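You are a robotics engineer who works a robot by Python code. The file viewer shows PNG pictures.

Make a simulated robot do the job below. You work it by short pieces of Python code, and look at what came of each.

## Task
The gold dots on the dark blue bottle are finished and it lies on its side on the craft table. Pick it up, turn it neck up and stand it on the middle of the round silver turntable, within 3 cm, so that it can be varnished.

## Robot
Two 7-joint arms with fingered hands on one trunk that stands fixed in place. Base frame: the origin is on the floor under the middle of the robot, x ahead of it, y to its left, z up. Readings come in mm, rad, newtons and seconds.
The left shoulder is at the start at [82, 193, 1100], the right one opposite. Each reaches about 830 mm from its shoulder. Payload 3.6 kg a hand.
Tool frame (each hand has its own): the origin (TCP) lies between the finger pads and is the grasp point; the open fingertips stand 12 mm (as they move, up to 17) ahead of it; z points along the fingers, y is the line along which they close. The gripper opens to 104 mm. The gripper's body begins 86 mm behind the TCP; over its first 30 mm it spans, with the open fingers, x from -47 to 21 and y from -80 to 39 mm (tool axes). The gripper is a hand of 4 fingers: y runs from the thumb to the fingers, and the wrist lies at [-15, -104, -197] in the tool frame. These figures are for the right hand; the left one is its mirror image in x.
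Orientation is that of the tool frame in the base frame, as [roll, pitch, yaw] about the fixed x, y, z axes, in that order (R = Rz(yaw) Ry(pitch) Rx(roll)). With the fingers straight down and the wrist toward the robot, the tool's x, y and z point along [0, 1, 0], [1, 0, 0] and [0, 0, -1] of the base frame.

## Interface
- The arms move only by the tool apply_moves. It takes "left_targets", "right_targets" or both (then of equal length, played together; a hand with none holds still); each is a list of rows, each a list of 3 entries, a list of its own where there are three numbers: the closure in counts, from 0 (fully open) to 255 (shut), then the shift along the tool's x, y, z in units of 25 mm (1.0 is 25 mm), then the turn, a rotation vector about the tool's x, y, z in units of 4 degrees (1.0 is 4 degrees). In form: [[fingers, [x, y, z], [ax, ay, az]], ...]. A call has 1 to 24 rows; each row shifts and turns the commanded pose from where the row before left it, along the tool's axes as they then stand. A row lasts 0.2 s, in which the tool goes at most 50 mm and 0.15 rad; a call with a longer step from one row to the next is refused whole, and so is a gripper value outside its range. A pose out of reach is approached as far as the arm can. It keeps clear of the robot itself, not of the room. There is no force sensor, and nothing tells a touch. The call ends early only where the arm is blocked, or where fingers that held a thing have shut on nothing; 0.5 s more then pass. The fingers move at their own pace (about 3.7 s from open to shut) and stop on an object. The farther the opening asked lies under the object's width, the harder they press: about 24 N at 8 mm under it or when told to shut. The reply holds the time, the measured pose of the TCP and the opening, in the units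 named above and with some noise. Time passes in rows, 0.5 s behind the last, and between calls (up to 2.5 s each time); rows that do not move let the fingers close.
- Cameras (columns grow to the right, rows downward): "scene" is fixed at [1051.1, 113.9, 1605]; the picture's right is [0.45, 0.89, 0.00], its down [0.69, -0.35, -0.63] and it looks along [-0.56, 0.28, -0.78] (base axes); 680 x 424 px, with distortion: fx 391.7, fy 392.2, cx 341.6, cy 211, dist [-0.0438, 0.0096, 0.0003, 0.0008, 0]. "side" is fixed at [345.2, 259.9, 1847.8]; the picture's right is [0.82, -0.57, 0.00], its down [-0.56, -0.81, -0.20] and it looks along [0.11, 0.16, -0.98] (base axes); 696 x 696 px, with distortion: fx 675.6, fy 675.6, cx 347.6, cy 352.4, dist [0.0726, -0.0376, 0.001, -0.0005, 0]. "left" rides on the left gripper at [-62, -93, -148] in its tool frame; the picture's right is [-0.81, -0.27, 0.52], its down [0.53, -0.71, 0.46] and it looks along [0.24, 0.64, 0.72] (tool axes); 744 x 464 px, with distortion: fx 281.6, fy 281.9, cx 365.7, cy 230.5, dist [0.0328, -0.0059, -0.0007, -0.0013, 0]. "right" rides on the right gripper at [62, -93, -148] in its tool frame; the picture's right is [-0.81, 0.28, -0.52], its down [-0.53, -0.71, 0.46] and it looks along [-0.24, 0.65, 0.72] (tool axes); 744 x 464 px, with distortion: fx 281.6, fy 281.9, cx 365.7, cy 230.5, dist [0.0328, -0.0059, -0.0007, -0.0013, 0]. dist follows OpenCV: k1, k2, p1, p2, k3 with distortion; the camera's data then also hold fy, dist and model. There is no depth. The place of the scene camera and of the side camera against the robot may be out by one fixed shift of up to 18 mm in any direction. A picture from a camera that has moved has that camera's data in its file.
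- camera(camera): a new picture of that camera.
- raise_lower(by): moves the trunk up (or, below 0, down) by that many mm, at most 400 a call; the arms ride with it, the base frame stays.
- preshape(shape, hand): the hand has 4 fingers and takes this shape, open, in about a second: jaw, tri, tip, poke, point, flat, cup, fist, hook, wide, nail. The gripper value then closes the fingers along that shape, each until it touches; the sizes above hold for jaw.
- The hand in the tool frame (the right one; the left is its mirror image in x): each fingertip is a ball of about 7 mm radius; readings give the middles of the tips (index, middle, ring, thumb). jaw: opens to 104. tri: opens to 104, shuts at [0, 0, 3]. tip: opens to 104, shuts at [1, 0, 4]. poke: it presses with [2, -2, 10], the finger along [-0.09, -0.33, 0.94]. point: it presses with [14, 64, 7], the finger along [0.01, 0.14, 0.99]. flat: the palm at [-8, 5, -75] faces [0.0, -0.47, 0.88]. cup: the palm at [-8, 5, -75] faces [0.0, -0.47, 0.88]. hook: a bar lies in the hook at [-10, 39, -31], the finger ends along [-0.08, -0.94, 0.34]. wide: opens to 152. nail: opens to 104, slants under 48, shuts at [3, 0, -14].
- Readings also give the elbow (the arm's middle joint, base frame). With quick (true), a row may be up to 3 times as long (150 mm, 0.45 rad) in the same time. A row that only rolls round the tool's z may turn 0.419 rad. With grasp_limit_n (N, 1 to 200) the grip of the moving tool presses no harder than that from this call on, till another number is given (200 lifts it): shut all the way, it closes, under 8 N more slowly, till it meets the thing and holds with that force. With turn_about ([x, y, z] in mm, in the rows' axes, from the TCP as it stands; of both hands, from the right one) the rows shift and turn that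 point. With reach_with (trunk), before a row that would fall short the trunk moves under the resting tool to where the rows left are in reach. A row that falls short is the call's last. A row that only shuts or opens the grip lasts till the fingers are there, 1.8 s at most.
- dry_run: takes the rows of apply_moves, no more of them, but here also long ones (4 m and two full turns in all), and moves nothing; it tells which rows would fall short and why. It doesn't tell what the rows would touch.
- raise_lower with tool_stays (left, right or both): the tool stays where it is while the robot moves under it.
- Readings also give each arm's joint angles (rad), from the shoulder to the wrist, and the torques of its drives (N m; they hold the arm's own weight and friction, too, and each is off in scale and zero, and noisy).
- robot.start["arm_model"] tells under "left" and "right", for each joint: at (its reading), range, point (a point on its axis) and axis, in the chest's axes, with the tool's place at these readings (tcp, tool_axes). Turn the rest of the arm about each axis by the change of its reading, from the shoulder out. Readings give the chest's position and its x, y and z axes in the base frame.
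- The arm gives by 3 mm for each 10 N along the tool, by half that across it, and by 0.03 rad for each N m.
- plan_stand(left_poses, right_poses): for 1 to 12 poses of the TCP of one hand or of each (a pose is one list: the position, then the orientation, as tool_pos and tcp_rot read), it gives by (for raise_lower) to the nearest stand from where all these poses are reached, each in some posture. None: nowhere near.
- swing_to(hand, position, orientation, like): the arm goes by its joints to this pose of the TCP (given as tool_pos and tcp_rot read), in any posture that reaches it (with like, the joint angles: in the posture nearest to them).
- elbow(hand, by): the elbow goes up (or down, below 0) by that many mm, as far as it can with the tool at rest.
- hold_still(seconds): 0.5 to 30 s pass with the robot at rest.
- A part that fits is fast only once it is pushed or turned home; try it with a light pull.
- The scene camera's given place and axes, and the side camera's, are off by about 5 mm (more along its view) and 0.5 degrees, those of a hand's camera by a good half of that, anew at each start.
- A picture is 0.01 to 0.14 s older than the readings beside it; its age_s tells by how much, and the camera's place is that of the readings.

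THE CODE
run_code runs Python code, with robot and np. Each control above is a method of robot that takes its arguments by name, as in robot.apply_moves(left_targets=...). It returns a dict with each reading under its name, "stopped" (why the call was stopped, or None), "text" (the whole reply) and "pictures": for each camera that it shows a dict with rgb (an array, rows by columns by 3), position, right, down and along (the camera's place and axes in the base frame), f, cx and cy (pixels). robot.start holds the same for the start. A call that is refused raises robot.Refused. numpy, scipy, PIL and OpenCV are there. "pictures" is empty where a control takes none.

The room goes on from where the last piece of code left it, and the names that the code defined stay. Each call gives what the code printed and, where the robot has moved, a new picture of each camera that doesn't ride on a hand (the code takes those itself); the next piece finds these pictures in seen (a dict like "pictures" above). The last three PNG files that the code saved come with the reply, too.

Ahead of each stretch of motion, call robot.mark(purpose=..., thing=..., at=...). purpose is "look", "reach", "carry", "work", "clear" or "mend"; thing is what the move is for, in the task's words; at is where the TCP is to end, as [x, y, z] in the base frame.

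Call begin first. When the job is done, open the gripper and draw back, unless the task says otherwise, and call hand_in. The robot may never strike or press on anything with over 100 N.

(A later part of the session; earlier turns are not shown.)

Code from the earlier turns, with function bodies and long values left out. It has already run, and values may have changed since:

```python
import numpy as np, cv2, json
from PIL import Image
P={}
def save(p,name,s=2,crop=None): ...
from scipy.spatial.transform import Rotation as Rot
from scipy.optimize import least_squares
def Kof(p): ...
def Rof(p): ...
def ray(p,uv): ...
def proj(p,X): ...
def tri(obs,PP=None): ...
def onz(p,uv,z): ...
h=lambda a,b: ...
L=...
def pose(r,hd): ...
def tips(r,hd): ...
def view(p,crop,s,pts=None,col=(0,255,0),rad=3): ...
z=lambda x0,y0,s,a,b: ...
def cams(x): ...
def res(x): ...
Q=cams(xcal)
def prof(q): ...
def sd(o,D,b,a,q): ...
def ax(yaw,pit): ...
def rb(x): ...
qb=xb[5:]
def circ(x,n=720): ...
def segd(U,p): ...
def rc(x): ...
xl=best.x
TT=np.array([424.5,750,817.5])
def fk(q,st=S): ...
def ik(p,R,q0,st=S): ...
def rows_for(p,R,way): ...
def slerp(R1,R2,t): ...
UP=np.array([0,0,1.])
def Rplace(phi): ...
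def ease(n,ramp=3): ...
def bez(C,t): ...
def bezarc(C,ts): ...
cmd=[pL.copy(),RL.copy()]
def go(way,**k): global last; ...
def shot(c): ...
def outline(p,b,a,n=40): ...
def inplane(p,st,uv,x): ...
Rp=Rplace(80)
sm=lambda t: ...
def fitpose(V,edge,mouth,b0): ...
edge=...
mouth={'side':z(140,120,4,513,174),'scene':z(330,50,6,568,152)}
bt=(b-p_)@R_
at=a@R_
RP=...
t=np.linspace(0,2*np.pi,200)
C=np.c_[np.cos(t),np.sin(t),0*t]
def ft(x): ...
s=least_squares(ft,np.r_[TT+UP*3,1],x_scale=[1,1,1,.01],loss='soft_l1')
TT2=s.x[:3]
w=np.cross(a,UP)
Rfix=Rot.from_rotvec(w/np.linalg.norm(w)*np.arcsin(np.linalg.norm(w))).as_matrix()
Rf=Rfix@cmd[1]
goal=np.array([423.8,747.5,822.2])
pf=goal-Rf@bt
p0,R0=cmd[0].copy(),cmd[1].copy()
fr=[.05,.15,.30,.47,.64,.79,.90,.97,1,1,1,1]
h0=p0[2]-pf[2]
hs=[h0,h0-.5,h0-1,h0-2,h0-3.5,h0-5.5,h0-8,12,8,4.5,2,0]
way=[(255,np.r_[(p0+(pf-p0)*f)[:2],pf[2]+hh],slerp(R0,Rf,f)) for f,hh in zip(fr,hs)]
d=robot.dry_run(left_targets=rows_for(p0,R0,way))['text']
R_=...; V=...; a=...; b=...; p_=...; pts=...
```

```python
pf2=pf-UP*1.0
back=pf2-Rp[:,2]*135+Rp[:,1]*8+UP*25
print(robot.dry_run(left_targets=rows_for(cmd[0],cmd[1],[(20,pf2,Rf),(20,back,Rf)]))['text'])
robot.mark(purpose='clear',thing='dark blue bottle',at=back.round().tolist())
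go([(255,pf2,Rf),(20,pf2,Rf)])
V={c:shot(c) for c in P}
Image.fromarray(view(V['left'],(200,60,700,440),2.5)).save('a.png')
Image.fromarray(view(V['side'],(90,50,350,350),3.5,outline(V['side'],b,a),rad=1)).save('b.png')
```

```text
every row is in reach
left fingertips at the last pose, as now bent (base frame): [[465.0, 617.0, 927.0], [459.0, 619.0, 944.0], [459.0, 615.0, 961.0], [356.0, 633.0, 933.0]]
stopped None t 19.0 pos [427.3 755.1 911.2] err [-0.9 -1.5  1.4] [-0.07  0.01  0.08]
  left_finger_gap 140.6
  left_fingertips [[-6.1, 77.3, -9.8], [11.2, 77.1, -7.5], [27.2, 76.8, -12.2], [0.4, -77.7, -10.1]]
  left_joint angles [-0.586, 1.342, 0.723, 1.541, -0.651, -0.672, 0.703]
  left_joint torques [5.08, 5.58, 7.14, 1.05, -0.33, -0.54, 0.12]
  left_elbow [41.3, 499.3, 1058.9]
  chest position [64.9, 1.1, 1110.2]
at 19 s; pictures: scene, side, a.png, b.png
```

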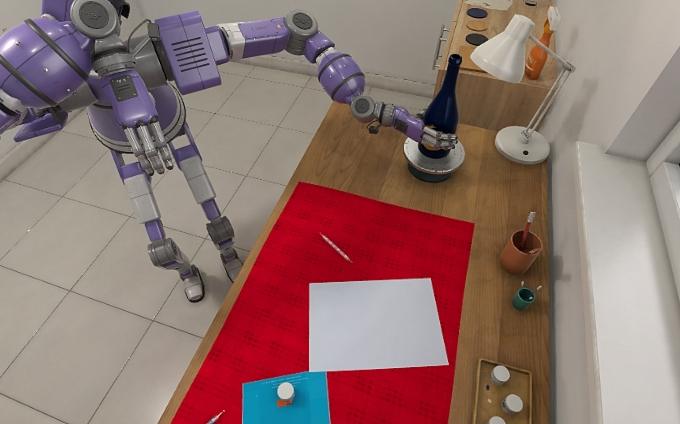

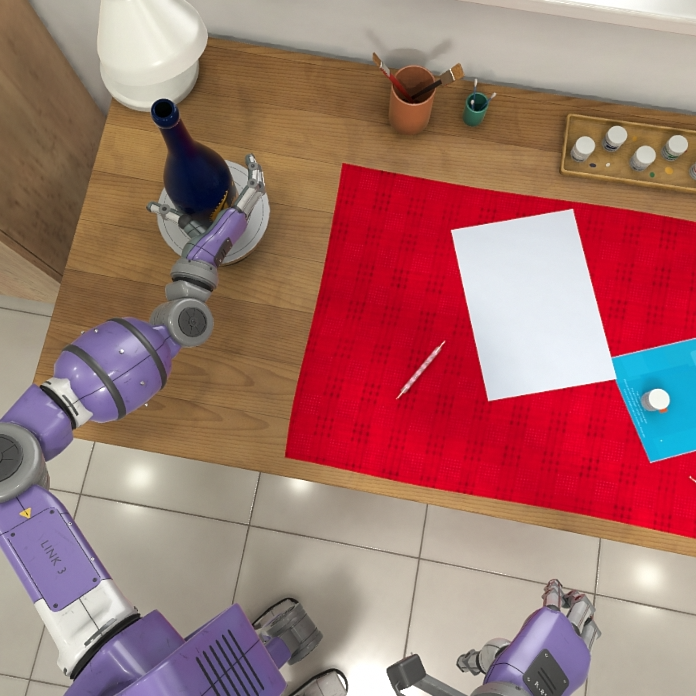

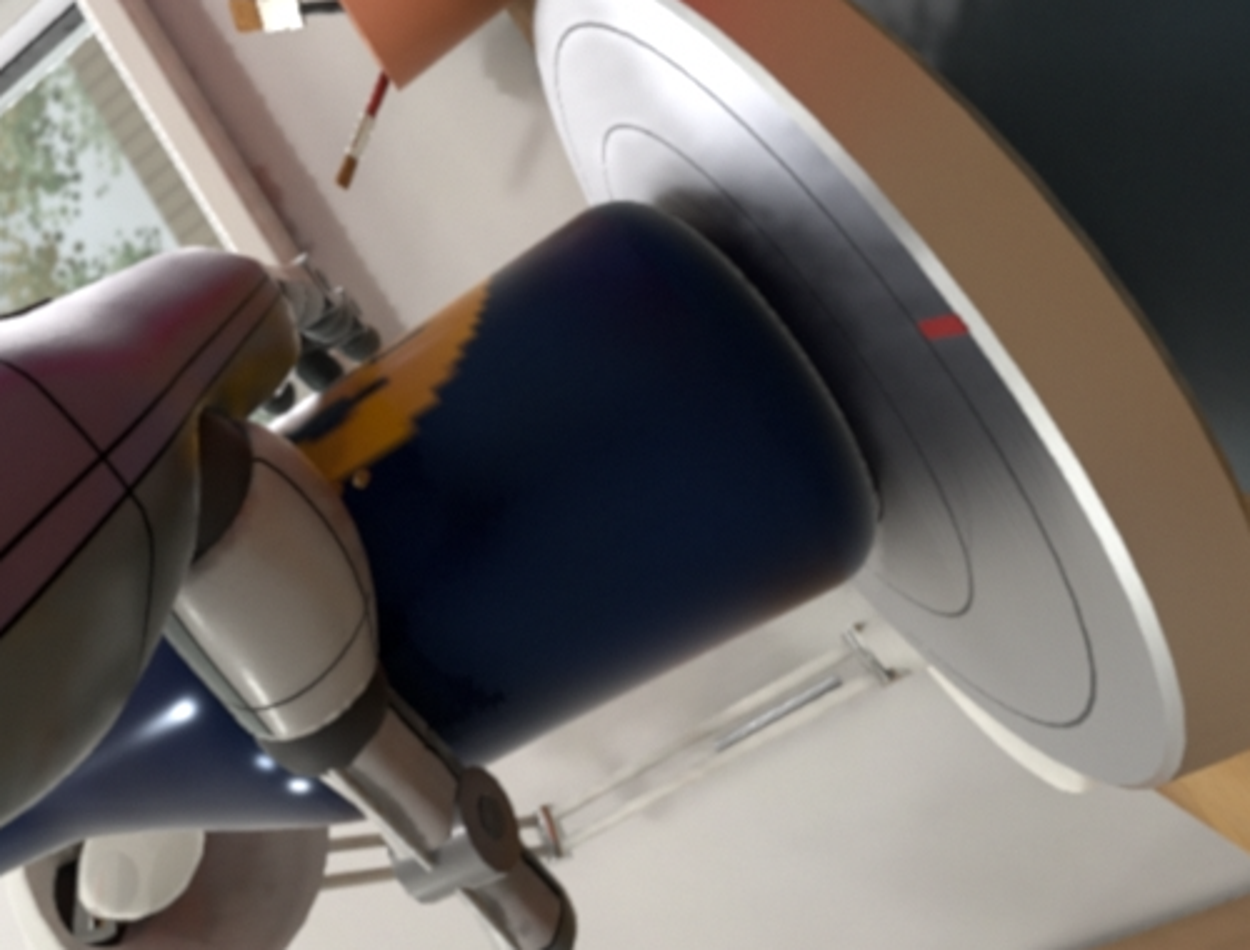

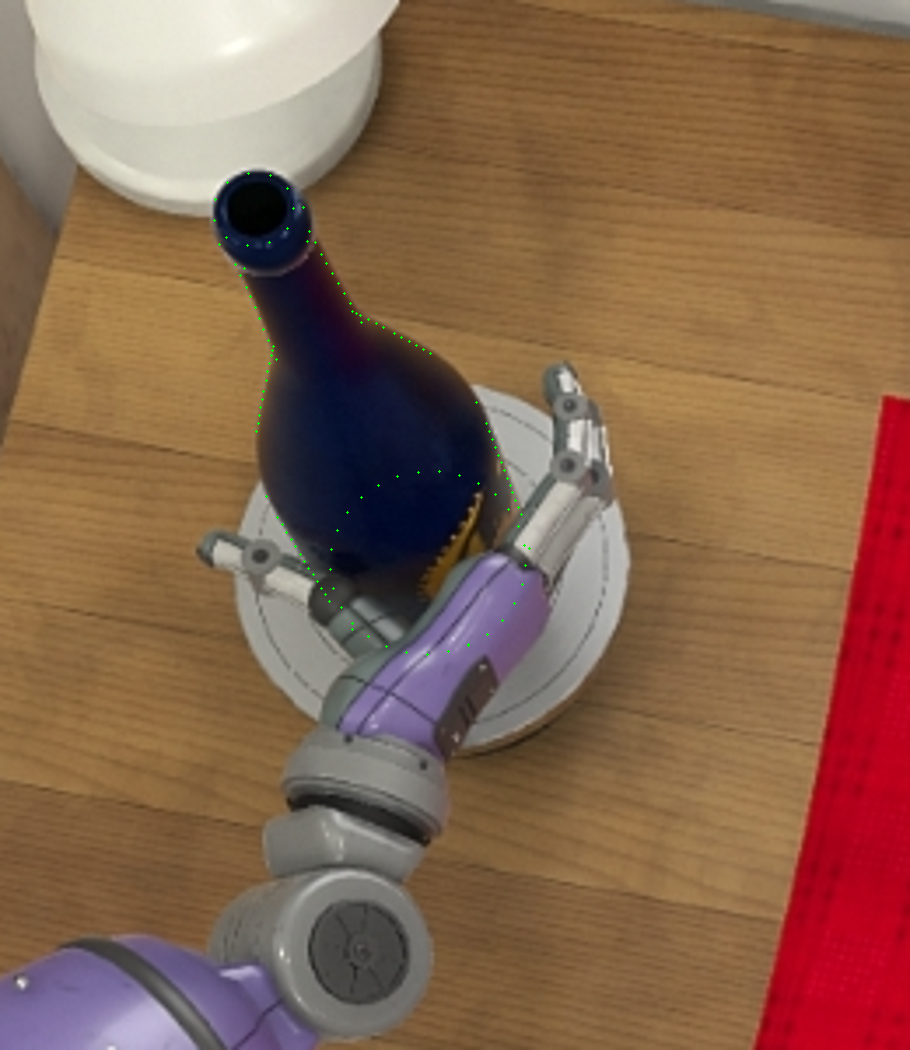

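```python
back=pf2-Rp[:,2]*165+Rp[:,1]*8+UP*30
way=[(20,pf2+(back-pf2)*t,Rf) for t in ease(7,3)]
d=robot.dry_run(left_targets=rows_for(cmd[0],cmd[1],way))['text'];print(d)
if d.startswith('every row'):
    robot.mark(purpose='clear',thing='dark blue bottle',at=back.round().tolist())
    go(way)
V={c:shot(c) for c in P}
Image.fromarray(view(V['left'],(0,0,744,464),2)).save('a.png')
Image.fromarray(view(V['side'],(90,50,350,350),3.5,outline(V['side'],TT2,UP),rad=1)).save('b.png')
Image.fromarray(view(V['scene'],(340,30,540,200),6,outline(V['scene'],TT2,UP),rad=1)).save('c.png')
mo={}
for c in('side','scene'):
    u=proj(V[c],TT2+UP*qb[4])[0];x0_,y0_=np.round(u).astype(int);im=np.asarray(V[c]['rgb']).astype(int)
    ry=10 if c=='side' else 3
    w=im[y0_-ry:y0_+ry+1,x0_-10:x0_+11];m=(w.max(2)<22)&(w[...,2]-w[...,0]<8);yy,xx=np.nonzero(m);mo[c]=(xx.mean()+x0_-10,yy.mean()+y0_-ry)
X,e=tri(mo,V);print('mouth',X.round(1),e,'offset from the middle',np.linalg.norm((X-TT2)[:2]).round(1))
```

```text
every row is in reach
left fingertips at the last pose, as now bent (base frame): [[481.0, 569.0, 933.0], [482.0, 571.0, 950.0], [481.0, 568.0, 966.0], [329.0, 597.0, 942.0]]
stopped None t 20.7 pos [407.8 591.9 940.5] err [ 0.4 -0.8  0.7] [-0.07  0.01  0.08]
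  left_finger_gap 139.8
  left_fingertips [[-5.3, 76.9, -8.8], [11.2, 77.1, -7.5], [27.2, 76.8, -12.2], [0.4, -77.7, -10.1]]
  left_joint angles [-0.674, 1.227, 0.813, 2.203, -0.457, -1.143, 0.3]
  left_joint torques [4.9, 3.47, 6.29, 2.25, -0.77, -0.36, 0.14]
  left_elbow [6.6, 491.6, 1054.8]
  chest position [64.5, -0.0, 1111.8]
mouth [ 424.4  745.6 1115.9] {'side': [0.1, 0.3], 'scene': [0.1, -0.1]} offset from the middle 4.0
at 21 s; pictures: scene, side, a.png, b.png, c.png
```

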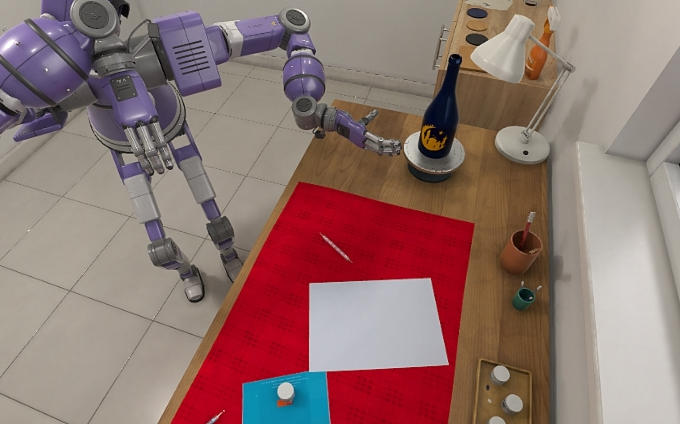

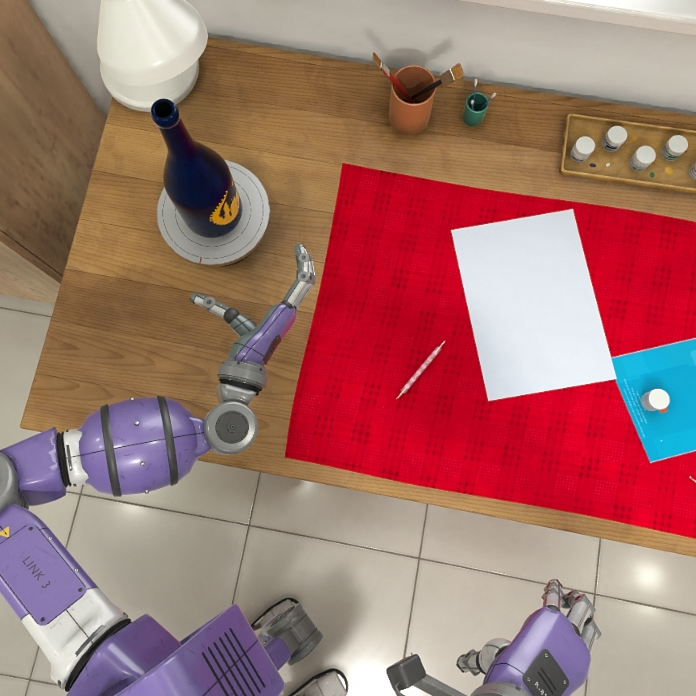

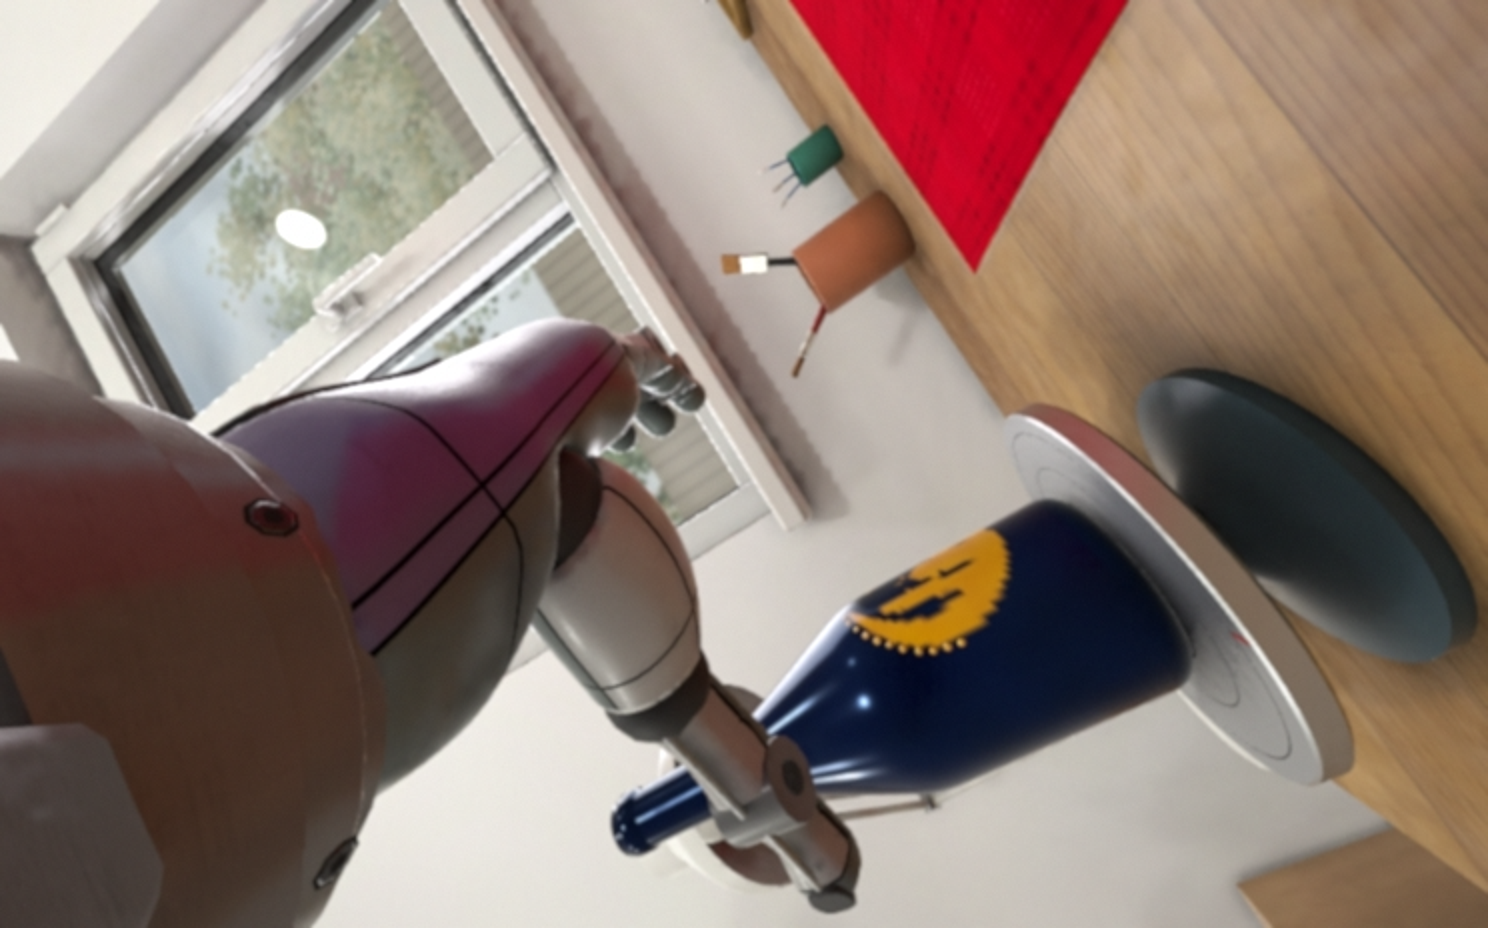

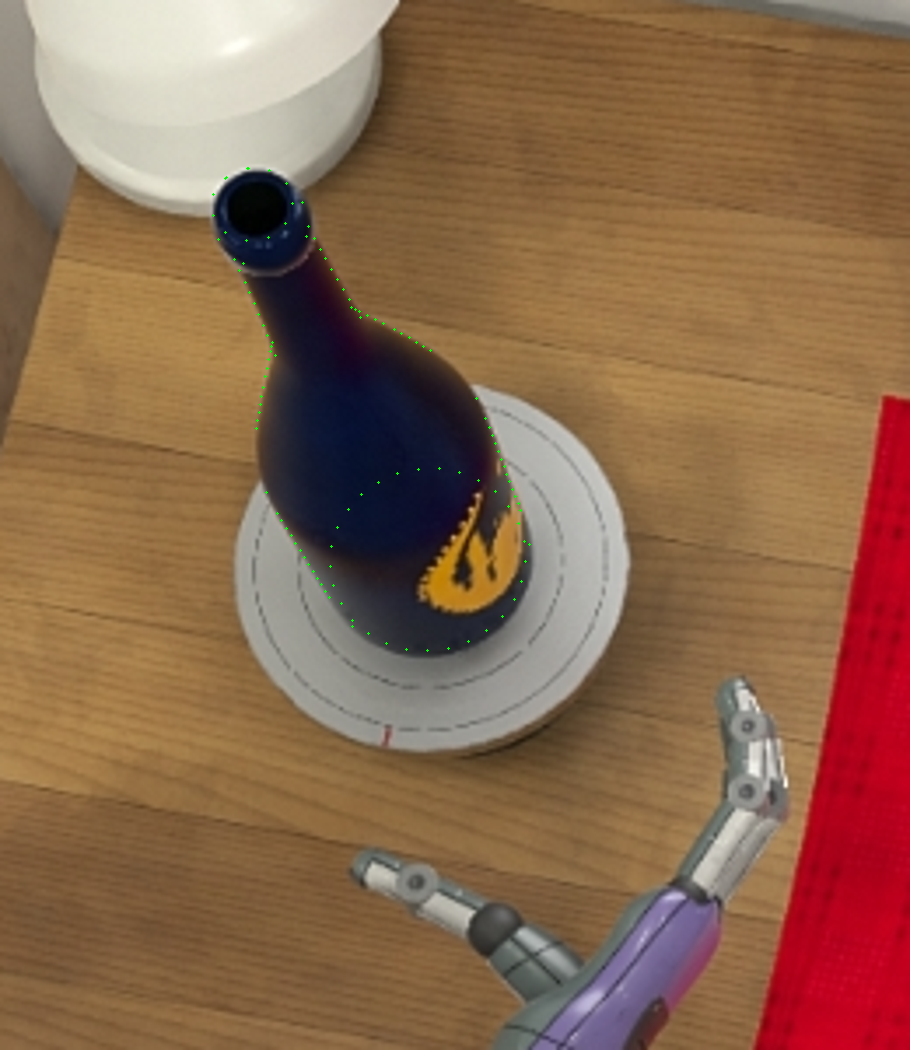

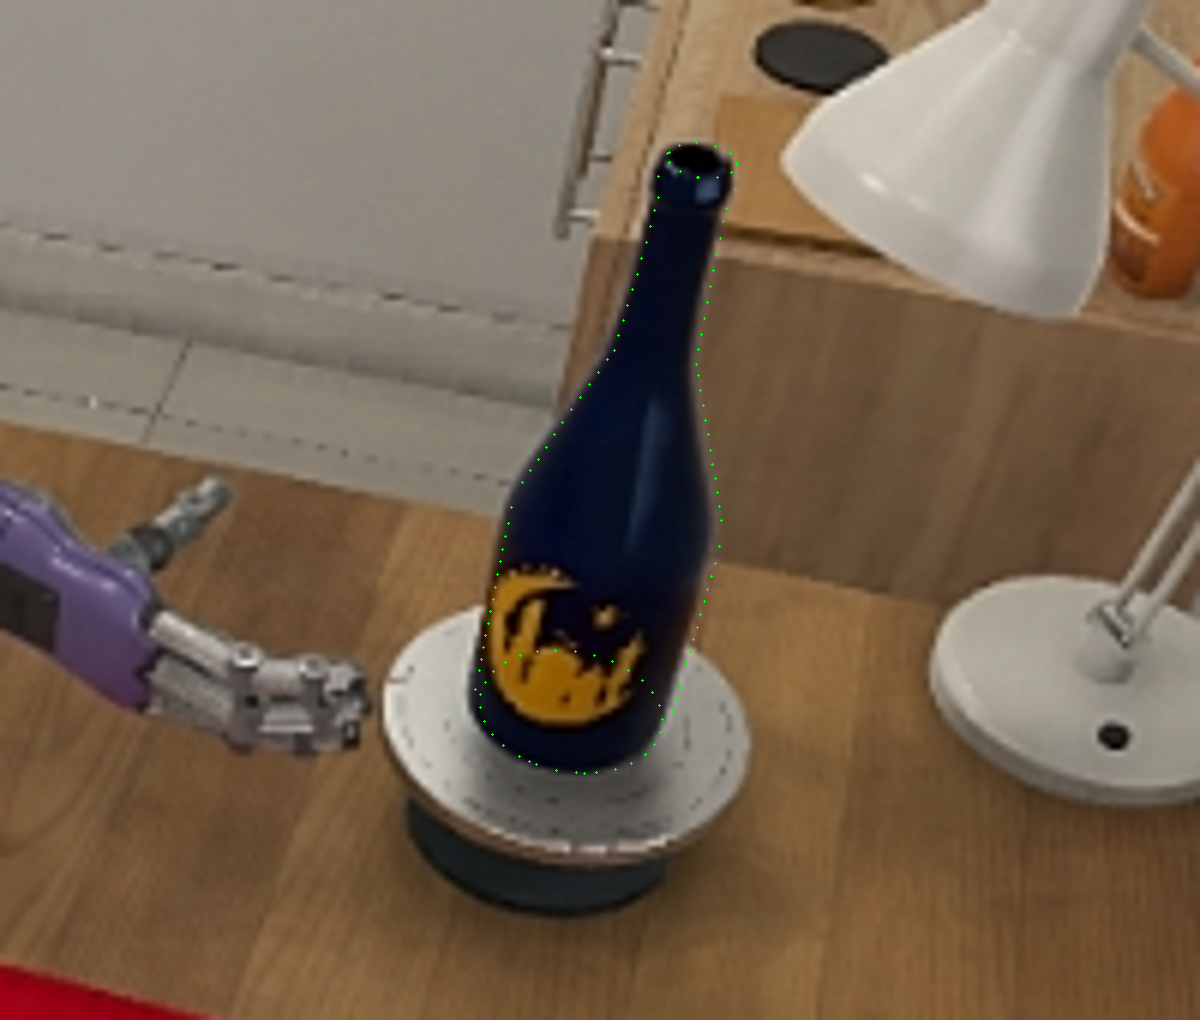

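Request:
hand_in()

```text
Handed in.
```

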